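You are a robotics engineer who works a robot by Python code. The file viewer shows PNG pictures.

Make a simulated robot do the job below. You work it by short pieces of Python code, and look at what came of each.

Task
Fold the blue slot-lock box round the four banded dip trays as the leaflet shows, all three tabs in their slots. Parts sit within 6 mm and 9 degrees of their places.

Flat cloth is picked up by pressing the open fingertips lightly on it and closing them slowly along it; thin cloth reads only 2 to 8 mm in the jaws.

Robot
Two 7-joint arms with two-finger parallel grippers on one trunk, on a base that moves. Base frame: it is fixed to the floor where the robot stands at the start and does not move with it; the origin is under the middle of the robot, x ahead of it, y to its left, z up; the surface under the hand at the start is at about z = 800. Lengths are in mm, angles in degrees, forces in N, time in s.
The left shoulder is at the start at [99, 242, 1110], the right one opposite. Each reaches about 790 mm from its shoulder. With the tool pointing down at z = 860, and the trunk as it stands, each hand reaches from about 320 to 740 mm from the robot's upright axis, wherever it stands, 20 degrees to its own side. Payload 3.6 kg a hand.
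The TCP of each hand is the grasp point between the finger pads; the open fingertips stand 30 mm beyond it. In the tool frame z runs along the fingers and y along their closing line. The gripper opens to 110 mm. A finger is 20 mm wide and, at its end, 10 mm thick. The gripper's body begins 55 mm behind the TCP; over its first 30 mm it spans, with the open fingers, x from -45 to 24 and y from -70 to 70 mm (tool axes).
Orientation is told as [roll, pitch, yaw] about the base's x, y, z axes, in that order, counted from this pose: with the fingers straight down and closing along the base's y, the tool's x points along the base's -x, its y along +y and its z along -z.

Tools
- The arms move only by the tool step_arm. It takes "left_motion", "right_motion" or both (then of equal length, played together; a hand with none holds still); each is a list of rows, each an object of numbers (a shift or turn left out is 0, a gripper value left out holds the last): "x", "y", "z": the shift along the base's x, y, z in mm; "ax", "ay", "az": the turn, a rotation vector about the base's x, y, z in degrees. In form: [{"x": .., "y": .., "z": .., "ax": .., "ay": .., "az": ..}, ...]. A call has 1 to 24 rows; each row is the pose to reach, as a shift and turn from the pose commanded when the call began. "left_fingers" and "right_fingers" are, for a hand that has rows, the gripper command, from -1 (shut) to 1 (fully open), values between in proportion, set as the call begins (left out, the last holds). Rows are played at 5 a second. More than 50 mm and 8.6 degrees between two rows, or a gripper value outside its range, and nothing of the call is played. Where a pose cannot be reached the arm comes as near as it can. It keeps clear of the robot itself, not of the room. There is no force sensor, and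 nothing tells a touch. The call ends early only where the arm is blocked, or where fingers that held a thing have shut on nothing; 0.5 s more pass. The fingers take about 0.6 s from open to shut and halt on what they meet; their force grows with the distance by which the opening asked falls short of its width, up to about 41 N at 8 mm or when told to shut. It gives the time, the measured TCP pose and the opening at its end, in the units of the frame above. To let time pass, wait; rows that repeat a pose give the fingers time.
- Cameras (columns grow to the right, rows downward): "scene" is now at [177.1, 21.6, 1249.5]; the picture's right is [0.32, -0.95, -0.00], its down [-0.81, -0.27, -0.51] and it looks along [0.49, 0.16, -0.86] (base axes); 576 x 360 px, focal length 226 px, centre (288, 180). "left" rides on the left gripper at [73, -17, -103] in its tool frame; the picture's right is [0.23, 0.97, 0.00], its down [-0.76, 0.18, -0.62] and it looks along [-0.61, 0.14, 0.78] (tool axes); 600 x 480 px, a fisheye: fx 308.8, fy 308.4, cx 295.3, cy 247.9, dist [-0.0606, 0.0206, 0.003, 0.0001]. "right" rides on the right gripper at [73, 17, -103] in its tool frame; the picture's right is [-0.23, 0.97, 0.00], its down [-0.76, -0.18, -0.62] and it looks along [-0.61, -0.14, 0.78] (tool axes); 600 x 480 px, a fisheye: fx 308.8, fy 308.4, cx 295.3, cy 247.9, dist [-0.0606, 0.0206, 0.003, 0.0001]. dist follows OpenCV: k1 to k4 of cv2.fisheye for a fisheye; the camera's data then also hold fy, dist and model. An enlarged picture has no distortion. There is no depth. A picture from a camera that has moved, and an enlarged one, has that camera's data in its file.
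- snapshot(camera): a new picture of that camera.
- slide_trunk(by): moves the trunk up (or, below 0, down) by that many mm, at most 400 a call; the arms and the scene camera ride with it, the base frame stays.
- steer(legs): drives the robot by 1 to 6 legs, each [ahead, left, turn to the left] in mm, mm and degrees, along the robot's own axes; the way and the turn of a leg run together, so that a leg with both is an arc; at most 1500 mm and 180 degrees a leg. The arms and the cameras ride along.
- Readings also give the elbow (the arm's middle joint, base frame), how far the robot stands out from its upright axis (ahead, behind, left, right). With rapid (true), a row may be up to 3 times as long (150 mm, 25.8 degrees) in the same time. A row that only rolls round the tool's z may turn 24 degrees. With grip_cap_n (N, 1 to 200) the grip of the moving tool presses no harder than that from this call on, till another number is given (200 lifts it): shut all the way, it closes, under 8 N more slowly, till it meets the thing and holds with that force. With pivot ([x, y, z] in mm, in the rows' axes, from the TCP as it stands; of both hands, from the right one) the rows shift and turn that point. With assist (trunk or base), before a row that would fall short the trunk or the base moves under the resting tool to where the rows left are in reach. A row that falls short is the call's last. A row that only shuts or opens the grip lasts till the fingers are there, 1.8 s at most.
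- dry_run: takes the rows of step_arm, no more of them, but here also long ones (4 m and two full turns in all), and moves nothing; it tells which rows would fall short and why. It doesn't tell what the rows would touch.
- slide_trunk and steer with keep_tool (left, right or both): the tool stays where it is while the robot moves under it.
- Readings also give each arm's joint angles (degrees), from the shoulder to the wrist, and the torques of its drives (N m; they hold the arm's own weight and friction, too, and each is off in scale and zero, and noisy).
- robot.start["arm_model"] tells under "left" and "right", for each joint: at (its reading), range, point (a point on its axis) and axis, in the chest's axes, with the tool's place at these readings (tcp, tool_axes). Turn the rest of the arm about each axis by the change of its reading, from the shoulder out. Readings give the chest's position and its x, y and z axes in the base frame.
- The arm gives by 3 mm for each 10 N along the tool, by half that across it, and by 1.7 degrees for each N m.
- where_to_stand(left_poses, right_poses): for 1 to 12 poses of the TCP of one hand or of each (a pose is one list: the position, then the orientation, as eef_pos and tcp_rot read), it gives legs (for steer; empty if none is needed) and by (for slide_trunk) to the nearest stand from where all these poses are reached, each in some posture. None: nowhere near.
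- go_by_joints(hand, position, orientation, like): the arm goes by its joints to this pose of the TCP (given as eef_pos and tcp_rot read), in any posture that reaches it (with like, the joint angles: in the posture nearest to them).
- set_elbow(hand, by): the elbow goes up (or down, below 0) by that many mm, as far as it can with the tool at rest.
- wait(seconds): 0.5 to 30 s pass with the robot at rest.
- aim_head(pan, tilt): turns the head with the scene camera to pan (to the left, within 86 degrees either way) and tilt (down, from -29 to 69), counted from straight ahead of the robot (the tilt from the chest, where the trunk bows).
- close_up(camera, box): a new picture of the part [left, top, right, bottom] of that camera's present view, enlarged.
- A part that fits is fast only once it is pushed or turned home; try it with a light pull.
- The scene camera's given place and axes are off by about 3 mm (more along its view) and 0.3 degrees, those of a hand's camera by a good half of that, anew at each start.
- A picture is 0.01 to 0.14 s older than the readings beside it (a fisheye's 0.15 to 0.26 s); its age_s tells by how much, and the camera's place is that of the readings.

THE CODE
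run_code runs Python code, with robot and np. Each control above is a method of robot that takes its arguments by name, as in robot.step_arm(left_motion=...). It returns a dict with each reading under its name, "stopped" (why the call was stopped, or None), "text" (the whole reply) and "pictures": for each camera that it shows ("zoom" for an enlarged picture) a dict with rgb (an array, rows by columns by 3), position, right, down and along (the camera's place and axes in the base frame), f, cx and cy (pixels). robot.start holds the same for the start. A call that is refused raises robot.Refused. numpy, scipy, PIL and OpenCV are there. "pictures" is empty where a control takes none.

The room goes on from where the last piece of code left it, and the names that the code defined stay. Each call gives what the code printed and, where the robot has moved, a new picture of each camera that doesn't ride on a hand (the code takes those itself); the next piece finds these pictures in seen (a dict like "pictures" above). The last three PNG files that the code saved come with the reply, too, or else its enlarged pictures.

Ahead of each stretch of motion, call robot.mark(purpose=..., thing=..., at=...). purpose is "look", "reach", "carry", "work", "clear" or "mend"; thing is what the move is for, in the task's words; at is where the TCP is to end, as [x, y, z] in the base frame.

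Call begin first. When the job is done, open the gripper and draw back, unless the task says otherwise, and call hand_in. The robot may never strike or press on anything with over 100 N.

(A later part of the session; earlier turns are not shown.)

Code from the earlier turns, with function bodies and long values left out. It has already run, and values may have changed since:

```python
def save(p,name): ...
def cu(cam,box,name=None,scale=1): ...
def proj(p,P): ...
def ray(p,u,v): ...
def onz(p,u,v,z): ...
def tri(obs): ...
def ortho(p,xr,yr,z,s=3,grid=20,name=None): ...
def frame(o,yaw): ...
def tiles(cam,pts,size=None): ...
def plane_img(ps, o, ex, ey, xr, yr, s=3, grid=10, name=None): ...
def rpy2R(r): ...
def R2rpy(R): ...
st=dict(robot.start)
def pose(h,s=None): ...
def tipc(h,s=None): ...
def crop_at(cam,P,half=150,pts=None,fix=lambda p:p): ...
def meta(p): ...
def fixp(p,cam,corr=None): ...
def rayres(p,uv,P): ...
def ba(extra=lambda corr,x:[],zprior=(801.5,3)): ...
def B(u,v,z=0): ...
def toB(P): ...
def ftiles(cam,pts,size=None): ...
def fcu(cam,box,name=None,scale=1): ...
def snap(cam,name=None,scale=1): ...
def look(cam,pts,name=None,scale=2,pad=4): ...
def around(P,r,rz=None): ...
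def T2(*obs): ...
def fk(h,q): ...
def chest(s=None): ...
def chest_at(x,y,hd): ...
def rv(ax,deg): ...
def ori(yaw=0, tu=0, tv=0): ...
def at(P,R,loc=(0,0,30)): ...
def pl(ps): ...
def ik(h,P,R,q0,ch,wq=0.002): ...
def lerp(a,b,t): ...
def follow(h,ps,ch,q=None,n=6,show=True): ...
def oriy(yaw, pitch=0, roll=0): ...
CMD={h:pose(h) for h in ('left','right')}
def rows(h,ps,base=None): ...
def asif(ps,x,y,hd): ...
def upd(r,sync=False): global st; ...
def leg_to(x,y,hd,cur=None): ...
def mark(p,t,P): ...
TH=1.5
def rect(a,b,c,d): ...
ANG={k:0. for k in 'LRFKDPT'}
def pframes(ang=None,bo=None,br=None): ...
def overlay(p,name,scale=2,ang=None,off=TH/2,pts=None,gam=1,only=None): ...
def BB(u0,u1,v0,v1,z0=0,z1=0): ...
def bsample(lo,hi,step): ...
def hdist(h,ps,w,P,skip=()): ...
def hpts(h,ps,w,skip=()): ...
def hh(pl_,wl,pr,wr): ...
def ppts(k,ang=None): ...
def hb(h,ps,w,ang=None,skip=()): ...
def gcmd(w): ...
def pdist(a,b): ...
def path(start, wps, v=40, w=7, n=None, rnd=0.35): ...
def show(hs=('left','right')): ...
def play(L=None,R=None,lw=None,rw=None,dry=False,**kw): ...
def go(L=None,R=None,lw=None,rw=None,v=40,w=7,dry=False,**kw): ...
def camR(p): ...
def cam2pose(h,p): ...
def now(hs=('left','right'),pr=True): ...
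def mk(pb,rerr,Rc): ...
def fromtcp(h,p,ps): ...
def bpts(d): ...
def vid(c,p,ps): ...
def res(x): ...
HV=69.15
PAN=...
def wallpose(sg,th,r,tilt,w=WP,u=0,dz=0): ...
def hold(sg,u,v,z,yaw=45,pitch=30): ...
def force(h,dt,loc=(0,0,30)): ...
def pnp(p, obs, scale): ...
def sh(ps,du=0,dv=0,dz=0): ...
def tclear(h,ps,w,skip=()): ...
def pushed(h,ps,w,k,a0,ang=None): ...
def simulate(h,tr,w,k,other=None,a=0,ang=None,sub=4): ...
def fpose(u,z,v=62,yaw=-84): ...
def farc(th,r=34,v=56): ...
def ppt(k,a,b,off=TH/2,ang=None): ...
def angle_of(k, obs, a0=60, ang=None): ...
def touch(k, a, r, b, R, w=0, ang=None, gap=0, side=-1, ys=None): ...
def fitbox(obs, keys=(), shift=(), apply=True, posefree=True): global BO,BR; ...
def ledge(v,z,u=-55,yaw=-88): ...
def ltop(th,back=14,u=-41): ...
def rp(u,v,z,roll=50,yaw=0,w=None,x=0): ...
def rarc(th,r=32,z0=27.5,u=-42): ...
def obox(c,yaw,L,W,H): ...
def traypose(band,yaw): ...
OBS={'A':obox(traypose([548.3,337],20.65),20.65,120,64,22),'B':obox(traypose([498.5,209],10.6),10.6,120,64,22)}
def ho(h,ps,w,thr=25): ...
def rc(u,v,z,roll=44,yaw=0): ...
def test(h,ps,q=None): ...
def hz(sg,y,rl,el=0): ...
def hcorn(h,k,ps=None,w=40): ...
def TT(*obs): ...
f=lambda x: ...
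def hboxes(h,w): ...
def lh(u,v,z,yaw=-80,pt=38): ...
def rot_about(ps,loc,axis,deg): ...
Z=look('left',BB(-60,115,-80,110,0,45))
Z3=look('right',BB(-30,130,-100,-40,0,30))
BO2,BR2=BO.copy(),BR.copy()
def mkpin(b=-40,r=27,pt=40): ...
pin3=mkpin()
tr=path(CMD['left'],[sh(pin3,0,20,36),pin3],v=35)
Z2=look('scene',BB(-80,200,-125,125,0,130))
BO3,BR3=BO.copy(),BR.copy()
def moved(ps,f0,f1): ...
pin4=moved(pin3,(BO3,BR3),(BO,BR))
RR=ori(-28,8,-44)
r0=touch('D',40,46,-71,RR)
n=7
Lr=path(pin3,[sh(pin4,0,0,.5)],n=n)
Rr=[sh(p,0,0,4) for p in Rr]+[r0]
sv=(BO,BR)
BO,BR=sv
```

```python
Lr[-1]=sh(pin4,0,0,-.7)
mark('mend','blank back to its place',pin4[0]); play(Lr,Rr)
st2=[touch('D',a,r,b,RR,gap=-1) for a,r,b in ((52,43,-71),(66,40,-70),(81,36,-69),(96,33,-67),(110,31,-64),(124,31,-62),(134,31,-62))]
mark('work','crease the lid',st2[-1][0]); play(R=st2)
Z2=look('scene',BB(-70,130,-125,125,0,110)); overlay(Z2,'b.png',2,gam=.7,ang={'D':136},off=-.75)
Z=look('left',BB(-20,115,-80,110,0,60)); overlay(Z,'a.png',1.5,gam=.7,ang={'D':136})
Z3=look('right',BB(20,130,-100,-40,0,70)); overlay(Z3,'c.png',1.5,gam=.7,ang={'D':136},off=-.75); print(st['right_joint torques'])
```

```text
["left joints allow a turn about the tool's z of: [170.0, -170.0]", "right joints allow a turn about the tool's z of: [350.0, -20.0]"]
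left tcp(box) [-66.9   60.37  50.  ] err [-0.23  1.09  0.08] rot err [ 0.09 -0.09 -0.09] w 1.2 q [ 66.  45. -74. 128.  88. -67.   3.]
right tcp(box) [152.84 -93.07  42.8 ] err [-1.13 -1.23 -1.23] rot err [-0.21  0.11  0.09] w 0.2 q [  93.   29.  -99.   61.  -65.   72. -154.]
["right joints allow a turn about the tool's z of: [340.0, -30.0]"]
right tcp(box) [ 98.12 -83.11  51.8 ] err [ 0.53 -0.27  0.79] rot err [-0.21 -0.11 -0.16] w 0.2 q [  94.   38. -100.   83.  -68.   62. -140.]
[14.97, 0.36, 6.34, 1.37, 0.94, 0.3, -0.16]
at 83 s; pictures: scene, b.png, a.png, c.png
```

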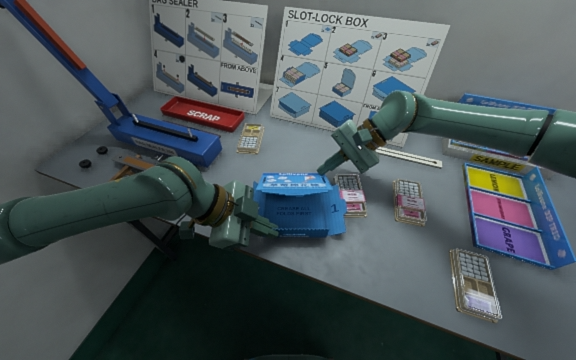

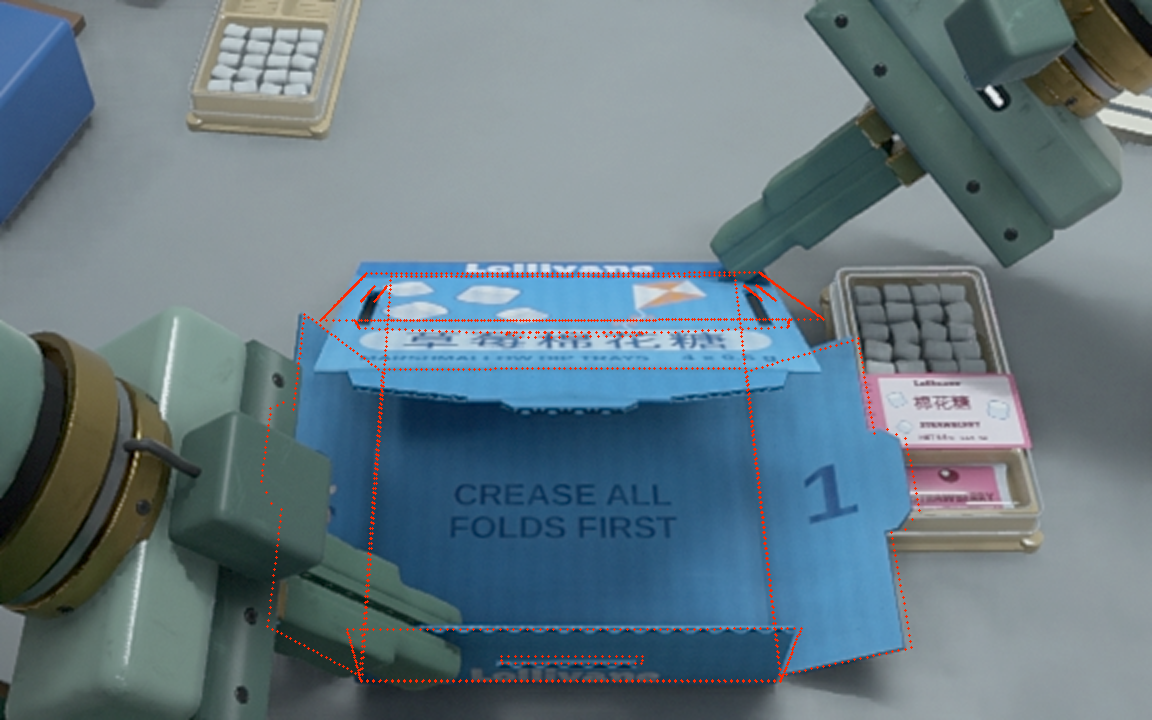

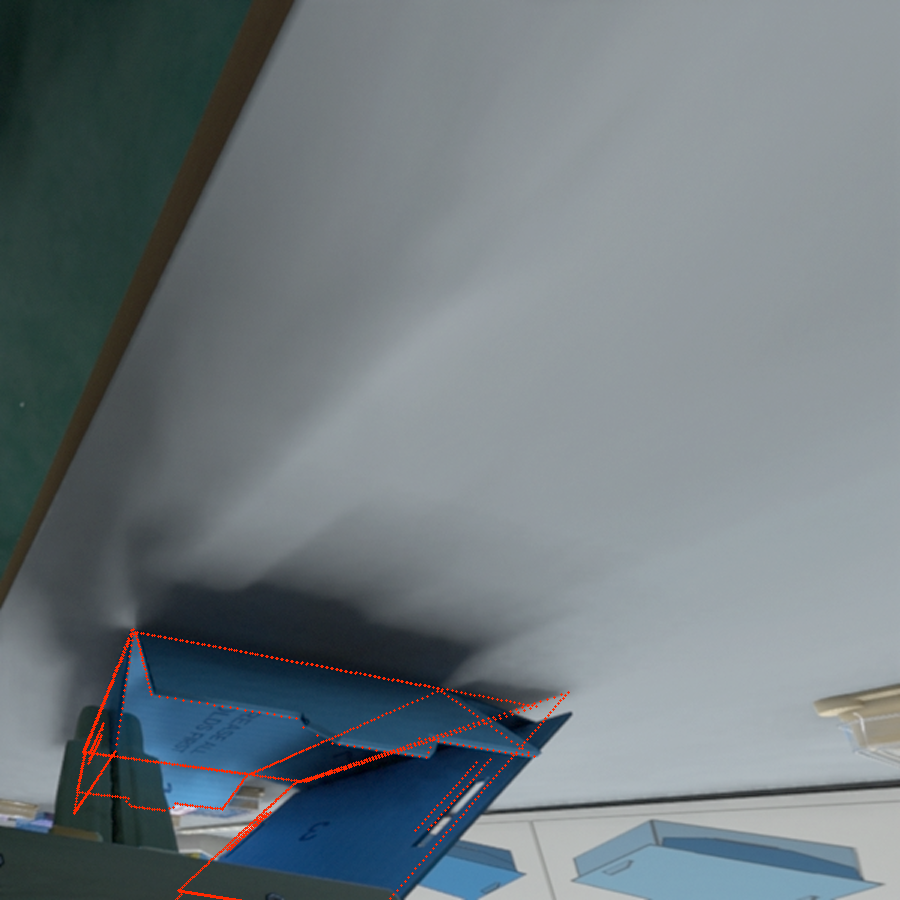

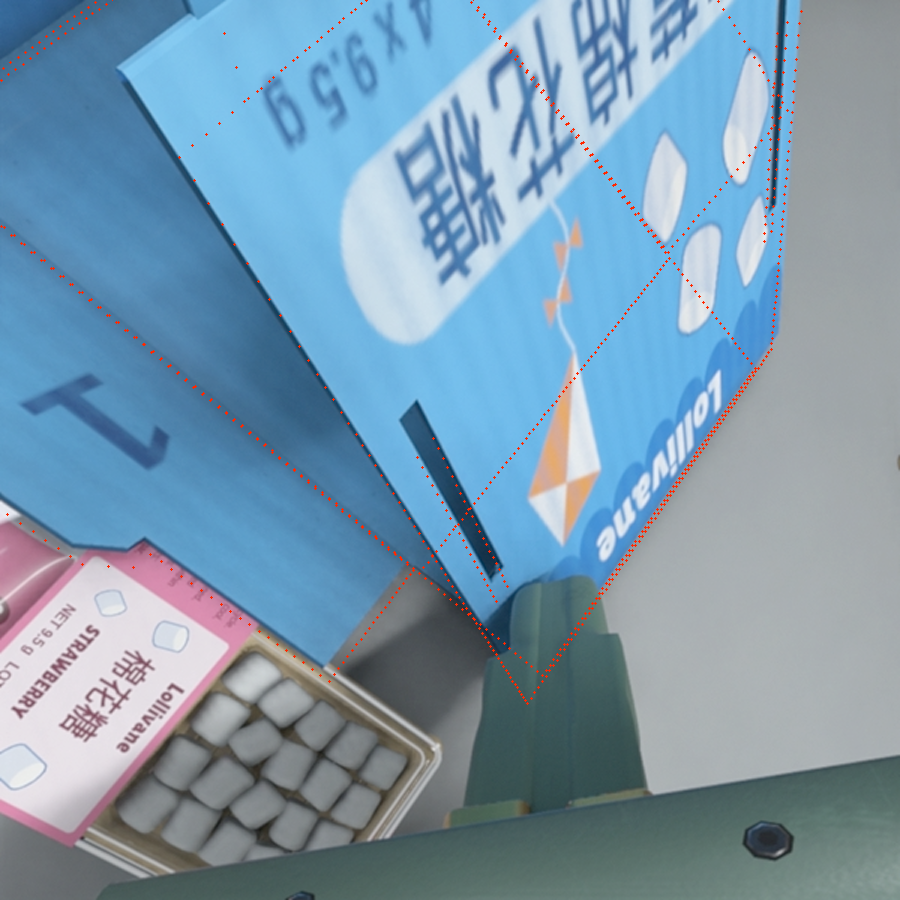

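```python
show()
print(ANG)
```

```text
left tcp(box) [-65.57  60.63  50.7 ] err [1.1  1.35 0.78] rot err [ 0.3  -0.03 -0.15] w 1.3 q [ 66.  45. -74. 128.  89. -67.   3.]
right tcp(box) [ 98.12 -83.11  51.8 ] err [ 0.53 -0.27  0.79] rot err [-0.21 -0.11 -0.16] w 0.2 q [  94.   38. -100.   83.  -68.   62. -140.]
{'L': np.float64(54.921089563762045), 'R': 28, 'F': np.float64(86.2515644295377), 'K': 0, 'D': 54, 'P': 0.0, 'T': 0.0}
at 83 s; pictures: none, as the robot has not moved
```

```python
print(PAN)
p=look('scene',BB(-90,200,-130,130,0,140),'a.png',2)
snap('left','b.png',1.5); snap('right','c.png',1.5)
```

```text
{'base': (None, 0, 0, [[(-63.4, -69.15), (63.4, -69.15), (63.4, 69.15), (-63.4, 69.15)]]), 'L': ('base', 90, 69.15, [[(0, 61.8), (44.2, 61.8), (44.2, 20), (49, 20), (54.7, 14.4), (54.7, -14.4), (49, -20), (44.2, -20), (44.2, -61.8), (0, -61.8)]]), 'R': ('base', -90, 69.15, [[(0, 61.8), (44.2, 61.8), (44.2, 20), (49, 20), (54.7, 14.4), (54.7, -14.4), (49, -20), (44.2, -20), (44.2, -61.8), (0, -61.8)]]), 'F': ('base', 180, 63.4, [[(0, -69.15), (44.6, -69.15), (44.6, 69.15), (0, 69.15)], [(16, -22.4), (22.1, -22.4), (22.1, 22.4), (16, 22.4)]]), 'K': ('base', 0, 63.4, [[(0, -69.15), (45.9, -69.15), (45.9, 69.15), (0, 69.15)]]), 'D': ('K', 0, 45.9, [[(0, -79.1), (131.1, -79.1), (131.1, 79.1), (0, 79.1)], [(41.8, 66.8), (85, 66.8), (85, 71.5), (41.8, 71.5)], [(41.8, -71.5), (85, -71.5), (85, -66.8), (41.8, -66.8)]]), 'P': ('D', 0, 131.1, [[(0, 68.3), (16, 65), (25.5, 28), (25.5, -28), (16, -65), (0, -68.3)]]), 'T': ('P', 0, 25.5, [[(0, 20), (3, 20), (8.5, 16), (8.5, -16), (3, -20), (0, -20)]])}
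at 83 s; pictures: a.png, b.png, c.png
```

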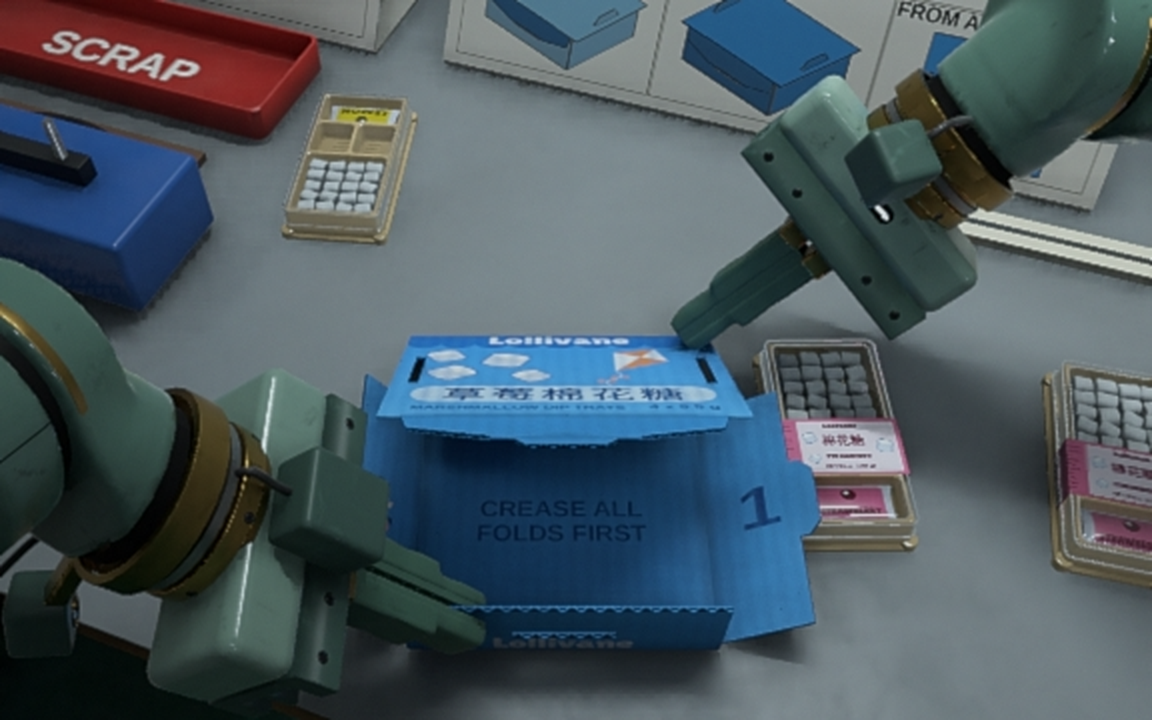

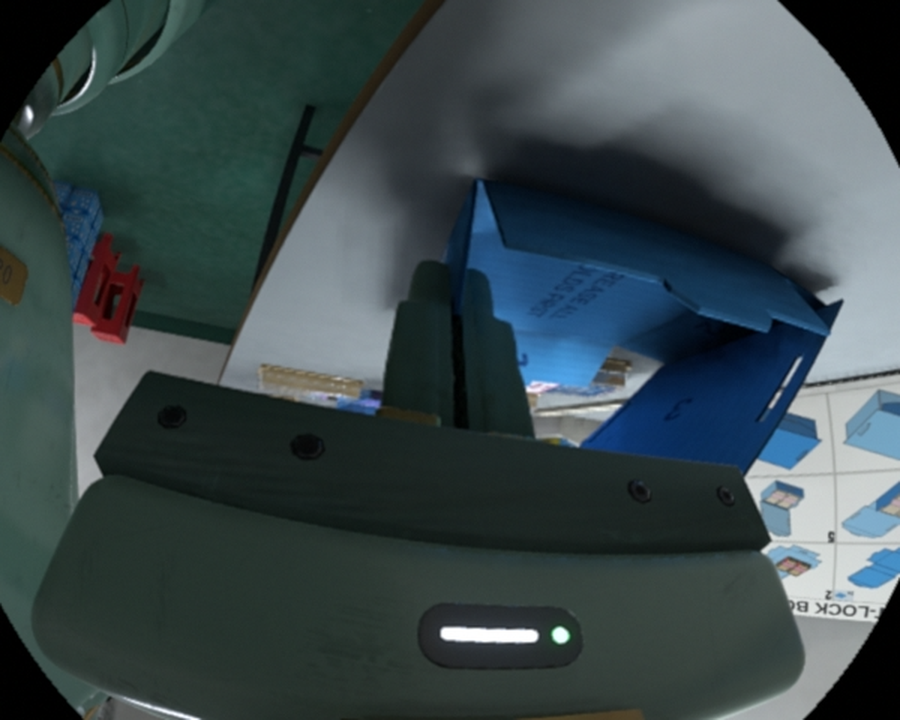

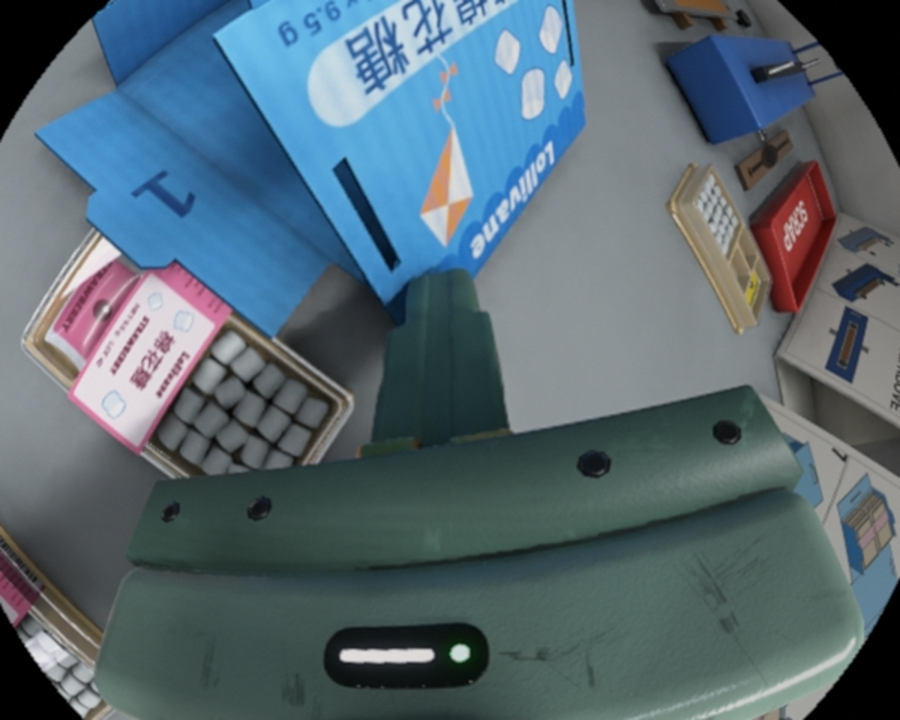

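```python
A0={'K':8,'D':135}
pL=snap('left'); pR=snap('right')
overlay(pL,'b.png',2,A0,off=0); overlay(pR,'c.png',2,A0,off=-TH/2); overlay(p,'a.png',2,A0,off=-TH/2)
for a in (146,157,164,168,171):
    ps=touch('D',a,32,-60,RR,gap=-1); A={'D':a}
    print(a,toB(ps[0]+ps[1]@[0,0,30]),hb('right',ps,0,A),ho('right',ps,0),tclear('right',ps,0),hb('left',CMD['left'],1.3,A),'tab tip',toB(ppt('T',8.5,0,0,A)))
print(st['right_joint torques'] if 'right_joint torques' in st else [k for k in st])
```

```text
146 [ 86.93 -60.    24.82] {'K': (14.2, 'f-'), 'D': (-0.5, 'f-')} {'A': (22.3, 'body')} 14.9 {'F': (0.6, 'f+')} tab tip [-27.57   0.    93.07]
157 [ 82.56 -60.    19.65] {'K': (9.0, 'f-'), 'D': (-0.6, 'f-')} {'A': (17.3, 'body')} 9.8 {'F': (0.6, 'f+')} tab tip [-42.68  -0.    65.26]
164 [ 80.65 -60.    16.94] {'K': (6.4, 'f-'), 'D': (-0.5, 'f-')} {'A': (14.4, 'body')} 7.1 {'F': (0.6, 'f+')} tab tip [-49.4    0.    46.26]
168 [ 79.67 -60.    15.24] {'base': (13.1, 'f-'), 'R': (14.7, 'f-'), 'K': (4.7, 'f-'), 'D': (-0.4, 'f-')} {'A': (12.7, 'body')} 5.4 {'F': (0.6, 'f+'), 'P': (12.8, 'f+')} tab tip [-52.19  -0.    35.08]
171 [ 78.99 -60.    13.91] {'base': (11.6, 'f-'), 'R': (13.3, 'f-'), 'K': (3.5, 'f-'), 'D': (-0.1, 'f-')} {'A': (11.3, 'body')} 4.0 {'F': (0.6, 'f+'), 'P': (12.4, 'f+')} tab tip [-53.77   0.    26.58]
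[14.97, 0.36, 6.34, 1.37, 0.94, 0.3, -0.16]
at 83 s; pictures: b.png, c.png, a.png
```

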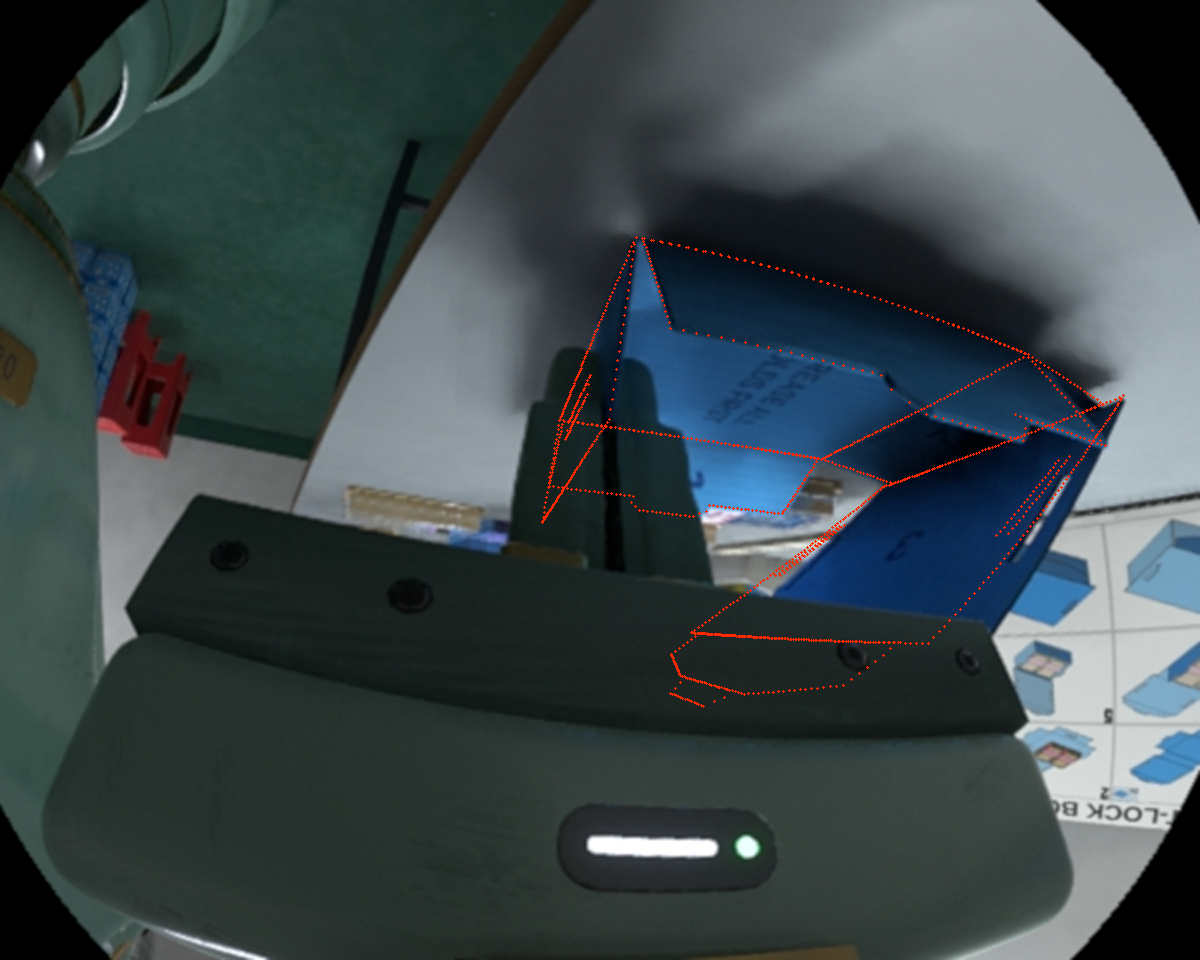

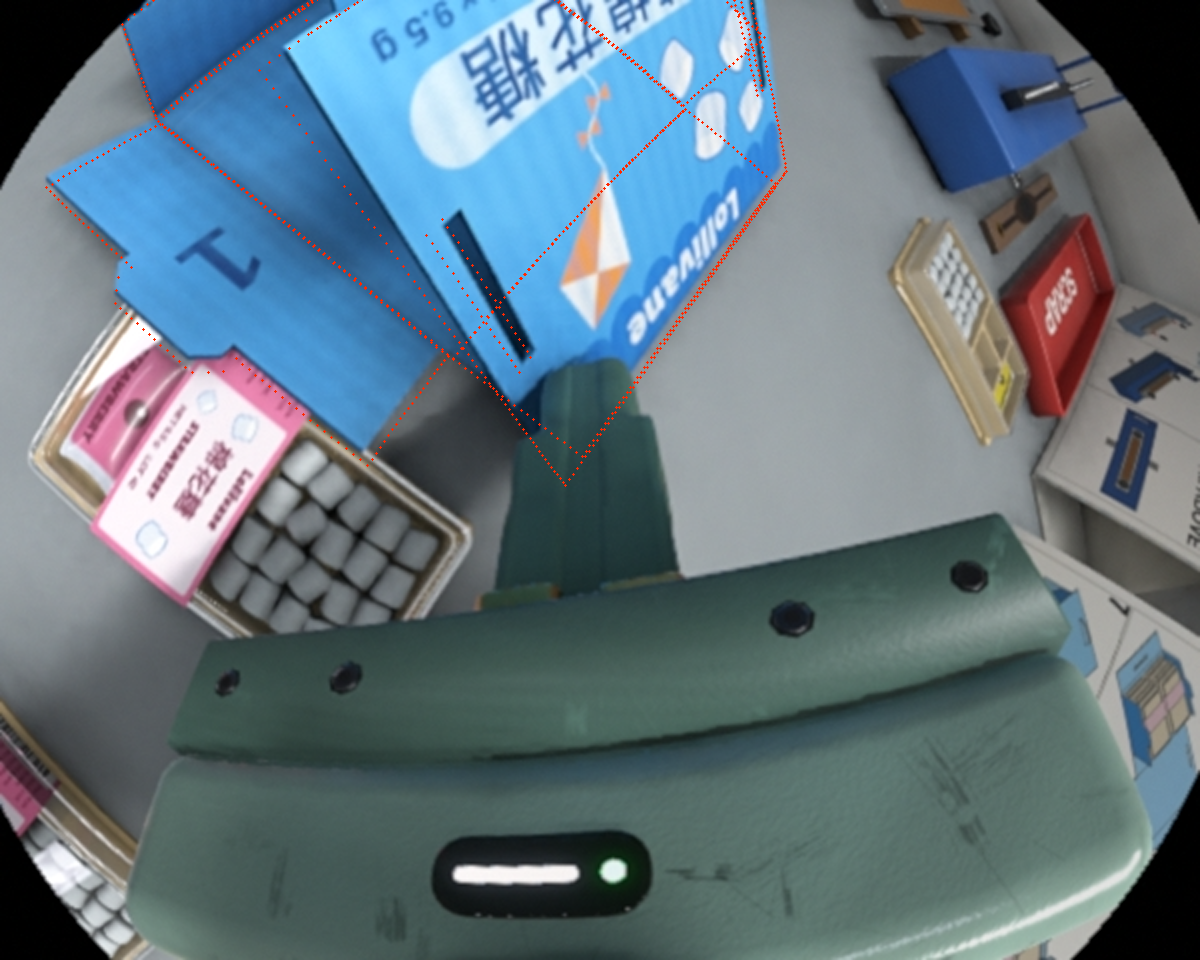

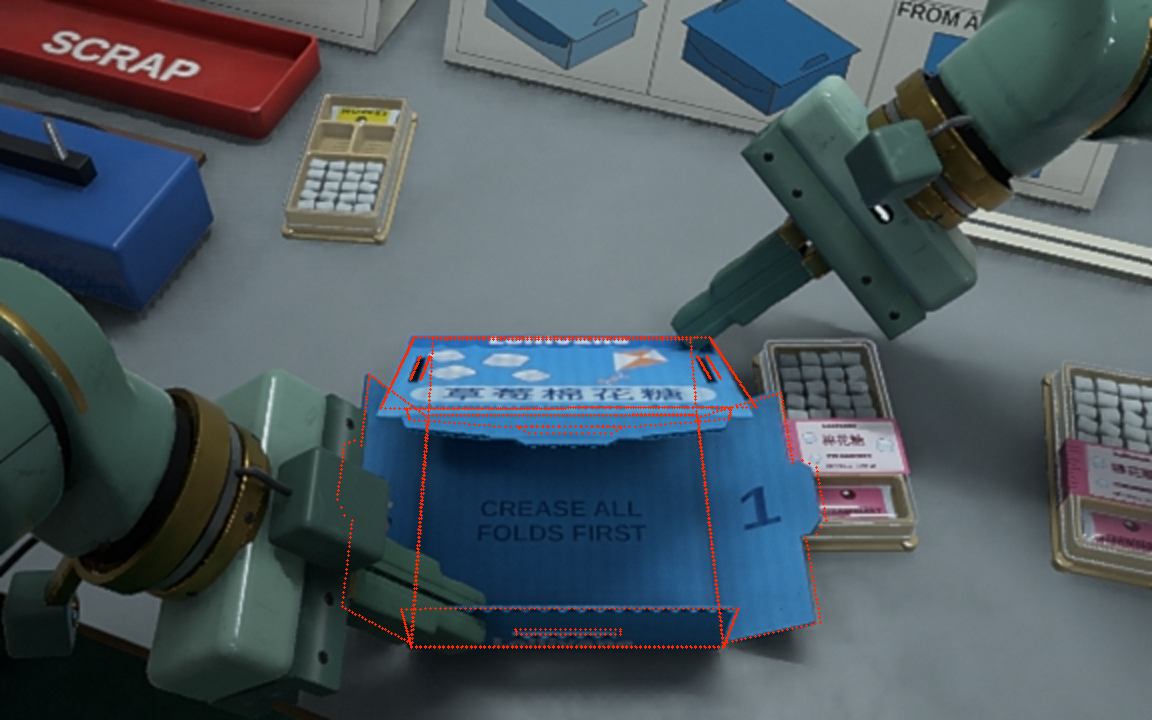

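```python
t0R=np.array(st['right_joint torques'])
wps=[touch('D',a,r,-60,RR,gap=-1) for a,r in ((146,32),(157,33),(164,34),(168,34))]
mark('work','crease of the lid',wps[-1][0])
tr=path(CMD['right'],wps,v=6)
print(len(tr))
play(R=tr)
print(force('right',np.array(st['right_joint torques'])-t0R))
A0={'K':0,'D':168}
p=look('scene',BB(-90,200,-130,130,0,140)); pL=snap('left'); pR=snap('right')
overlay(pL,'b.png',2,A0,off=0); overlay(pR,'c.png',2,A0,off=-TH/2); overlay(p,'a.png',2,A0,off=-TH/2);
```

```text
6
["right joints allow a turn about the tool's z of: [340.0, -30.0]"]
right tcp(box) [ 80.3  -82.52  36.9 ] err [-0.42 -1.69 -0.13] rot err [-0.24 -0.2  -0.06] w 0.2 q [  93.   39. -100.   86.  -69.   58. -137.]
(array([-0.73, -0.91, -2.67]), array([-0.56,  0.36,  0.22, -0.01,  0.04, -0.02, -0.01]))
at 84 s; pictures: scene, b.png, c.png, a.png
```

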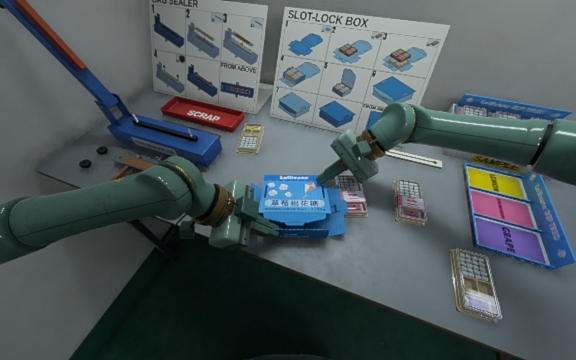

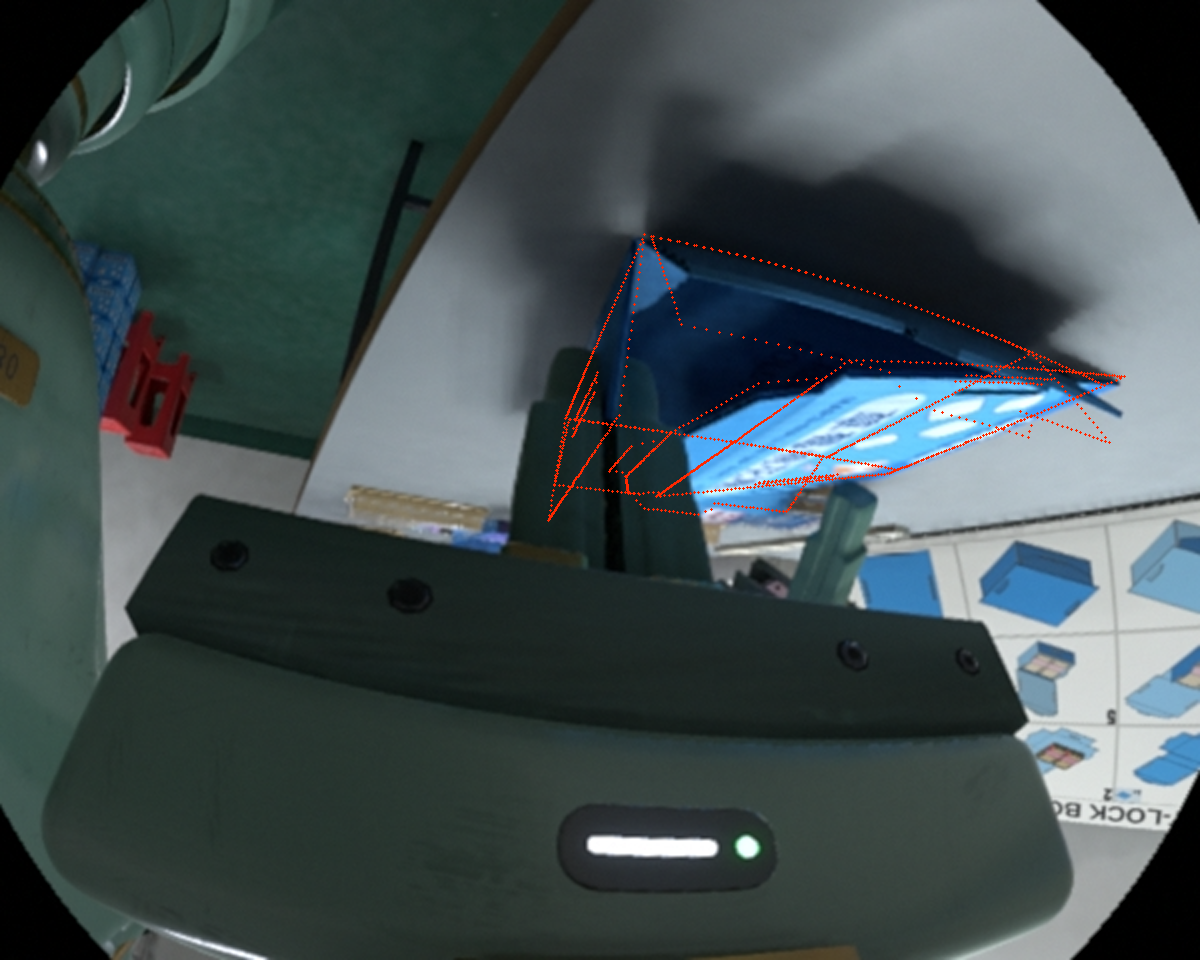

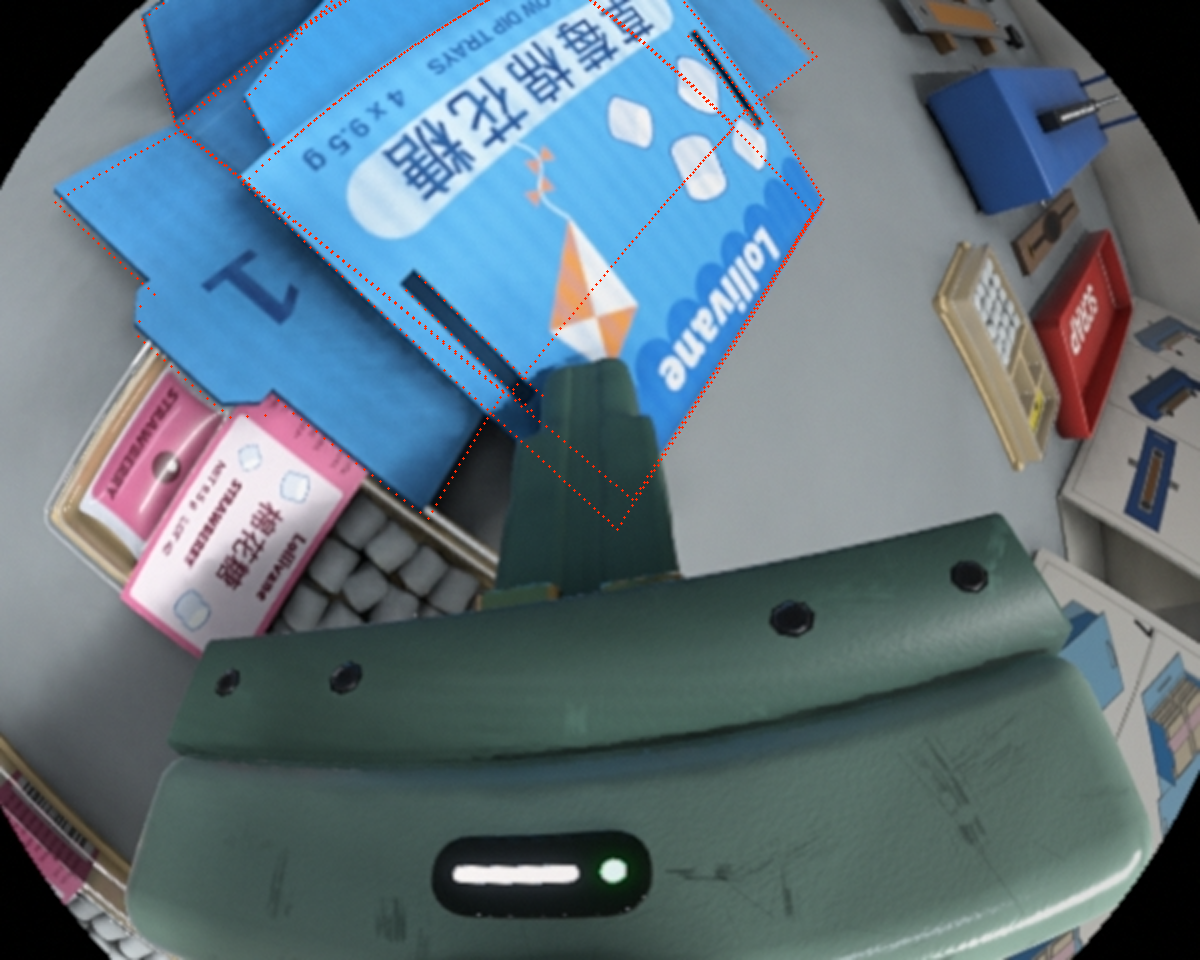

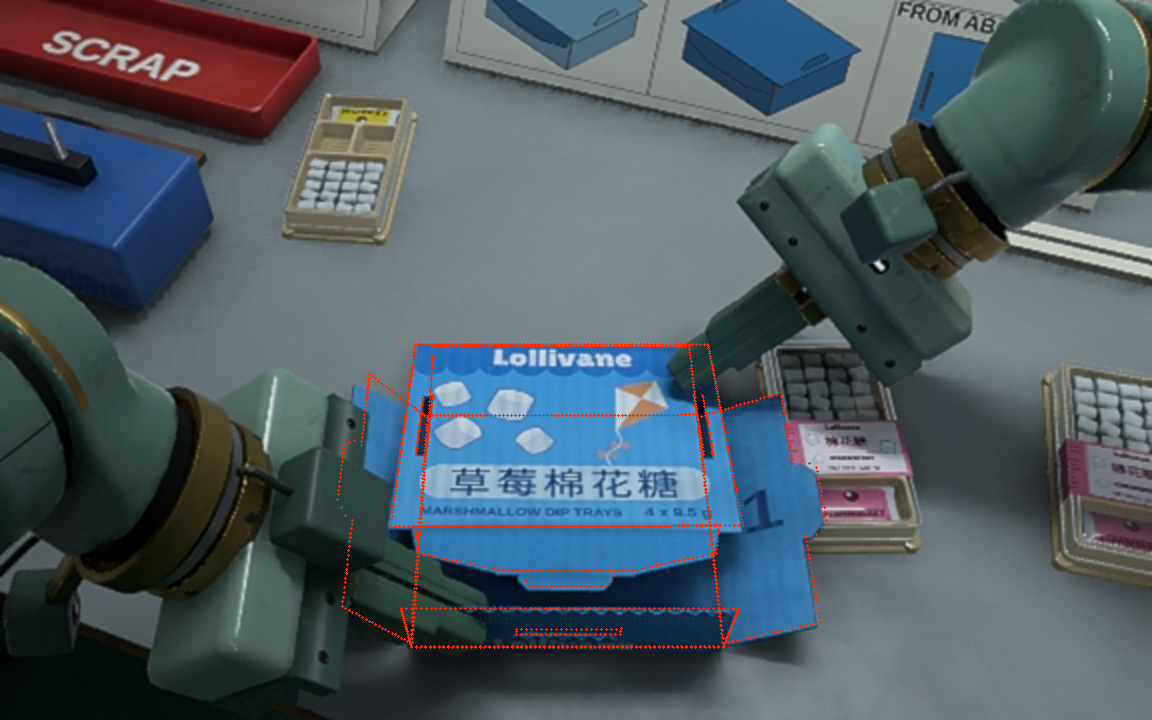

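```python
t1R=np.array(st['right_joint torques'])
ps=touch('D',172,34,-60,RR,gap=-2)
print(toB(ps[0])-toB(CMD['right'][0]),ho('right',ps,0))
mark('work','crease of the lid',ps[0])
play(R=[lerp(CMD['right'],ps,.6),ps])
print(force('right',np.array(st['right_joint torques'])-t0R))
A0={'K':0,'D':171}
p=look('scene',BB(-90,200,-130,130,0,140)); pL=snap('left'); pR=snap('right')
overlay(pL,'b.png',2,A0,off=0); overlay(pR,'c.png',2,A0,off=-TH/2);
```

```text
[-1.06 -0.   -2.92] {'A': (10.5, 'body')}
["right joints allow a turn about the tool's z of: [340.0, -30.0]"]
right tcp(box) [ 80.13 -81.23  35.9 ] err [ 0.47 -0.39  1.79] rot err [-0.04 -0.17 -0.15] w 0.2 q [  92.   39. -100.   86.  -69.   58. -137.]
(array([-2.05, -0.89, -4.49]), array([-0.51,  0.27,  0.28, -0.  ,  0.02, -0.01,  0.08]))
at 85 s; pictures: scene, b.png, c.png
```

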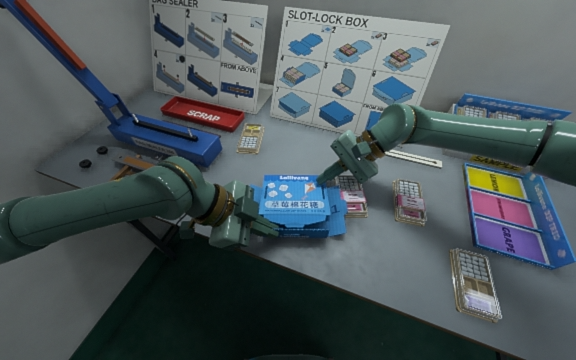

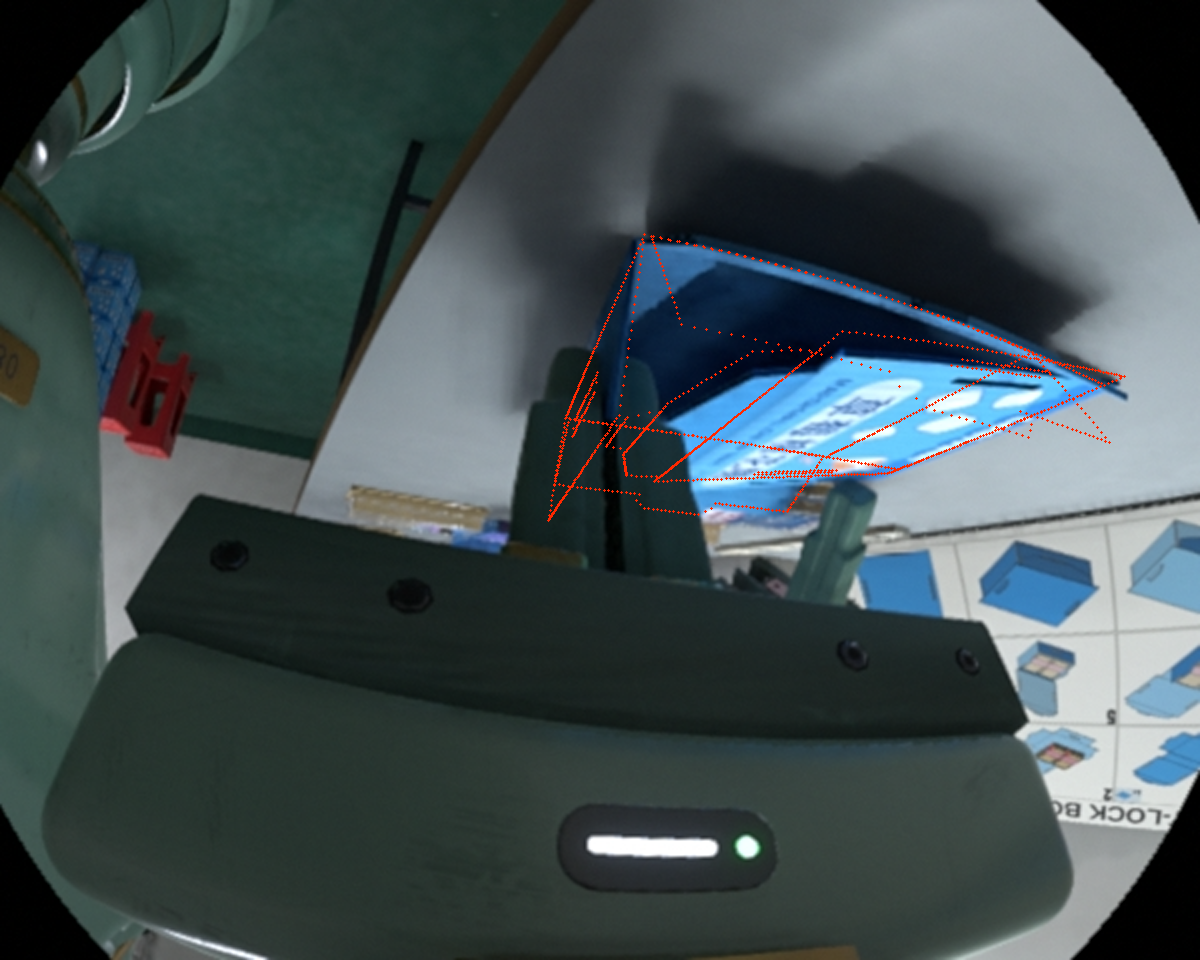

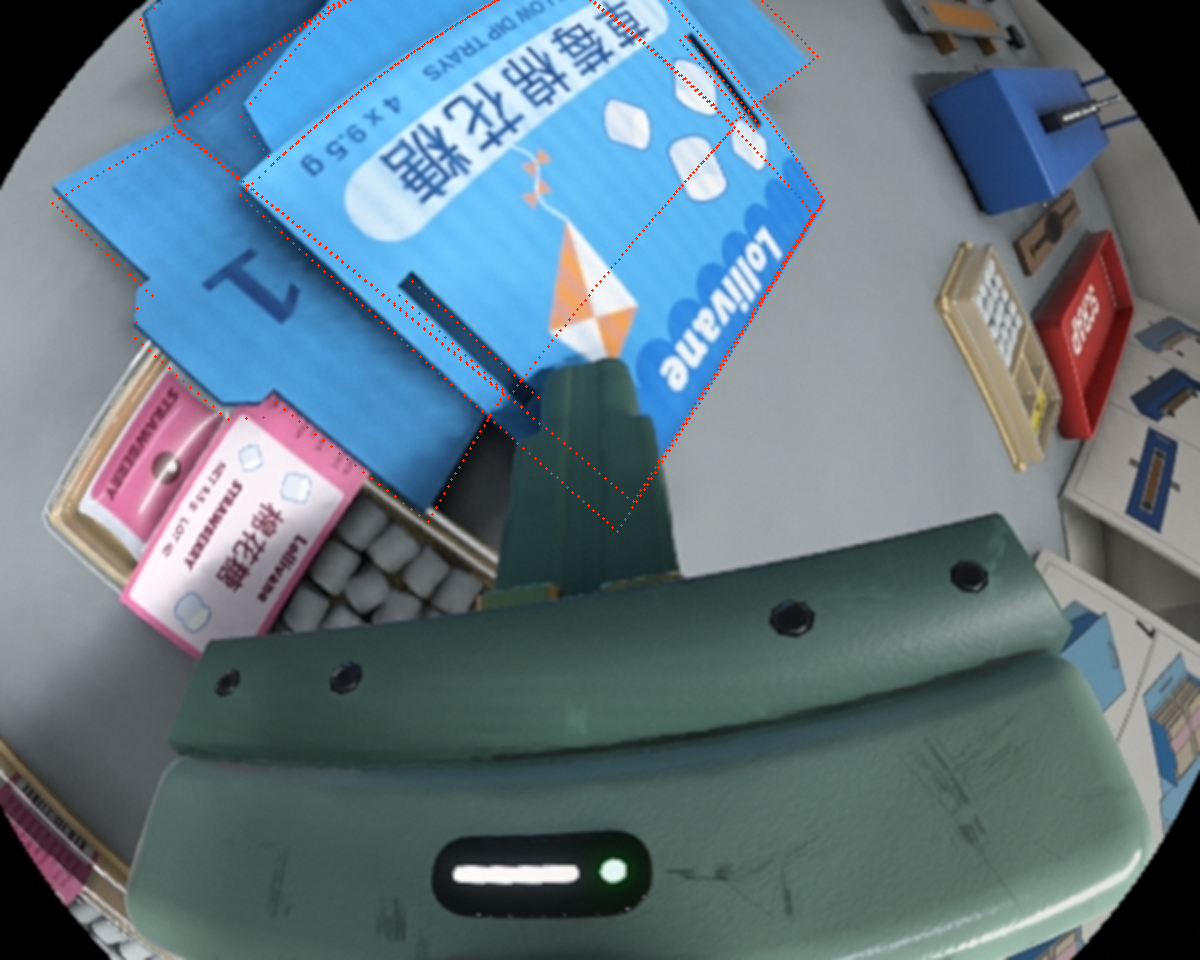

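```python
ps=sh(CMD['right'],dz=-2.2)
wps=[touch('D',a,r,-60,RR,gap=g) for a,r,g in ((164,35,0),(150,38,0),(135,42,0),(120,48,0),(105,56,0),(92,66,1),(80,80,4))]
tr=[ps,ps]+path(ps,wps,v=14)
print(len(tr),toB(tr[-1][0]))
play(R=tr,dry=True)
test('right',[wps[3],wps[-1]])
for yaw in (0,-15,-28):
    Rf=ori(yaw,5,-40)
    print(yaw); test('right',[touch('P',0,14,-10,Rf,ang={'D':87},gap=5),touch('P',90,16,-10,Rf,ang={'D':87}),touch('P',171,16,-10,ori(yaw,-15,-40),ang={'D':87})])
```

```text
11 [143.52 -80.84  97.85]
11 rows; every row is in reach
right [  95.   37.  -98.   83.  -69.   64. -138.] 0.0 0.0 [ -96. -395.  272.]
right [  98.   31.  -96.   69.  -68.   73. -146.] 0.0 0.0 [ -79. -365.  281.]
0
right [ 106.   27.  -95.   75.  -74.   74. -160.] 0.0 0.0 [ -68. -344.  323.]
right [ 104.   32.  -93.   85.  -78.   70. -152.] 0.0 0.0 [ -78. -367.  316.]
right [ 103.   38.  -95.  101.  -96.   51. -139.] 0.0 0.0 [ -94. -396.  307.]
-15
right [ 107.   27.  -97.   74.  -72.   73. -146.] 0.0 0.0 [ -68. -342.  328.]
right [ 107.   31.  -96.   85.  -74.   68. -138.] 0.0 0.0 [ -78. -366.  326.]
right [ 106.   37.  -99.  101.  -92.   48. -124.] 0.0 0.0 [ -93. -394.  319.]
-28
right [ 108.   26.  -98.   73.  -70.   72. -133.] 0.0 0.0 [ -68. -341.  331.]
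right [ 108.   31.  -98.   85.  -72.   67. -125.] 0.0 0.0 [ -78. -366.  331.]
right [ 107.   37. -101.  101.  -90.   46. -111.] 0.0 0.0 [ -93. -394.  326.]
at 85 s; pictures: scene
```

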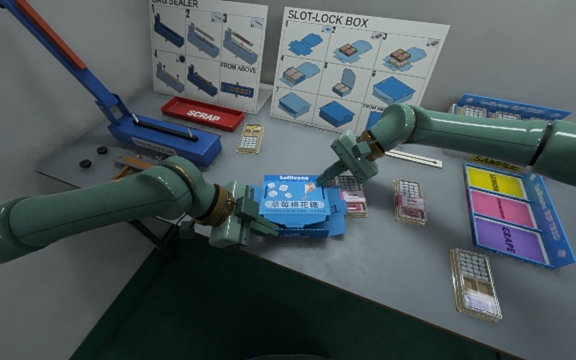

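```python
Rf=ori(0,5,-40)
pre=touch('P',0,14,-15,Rf,ang={'D':80},gap=8)
mark('work','crease of the lid',ps[0])
tr=[ps,ps]+path(ps,wps[:-1]+[touch('D',80,85,-55,ori(-20,7,-43),gap=5),pre],v=15)
print(len(tr))
play(R=tr)
A0={'K':0,'D':86,'L':45,'R':30}
p=look('scene',BB(-90,200,-130,130,0,170)); pL=snap('left'); pR=snap('right')
overlay(pL,'b.png',2,A0,off=0); overlay(pR,'c.png',2,A0,off=0); overlay(p,'a.png',2,A0,off=0);
```

```text
16
["right joints allow a turn about the tool's z of: [360.0, 0.0]"]
right tcp(box) [154.09 -35.73 163.6 ] err [-1.08 -1.44  0.35] rot err [ 0.1  -0.2  -0.21] w 0.2 q [ 106.   25.  -96.   68.  -72.   75. -165.]
at 89 s; pictures: scene, b.png, c.png, a.png
```

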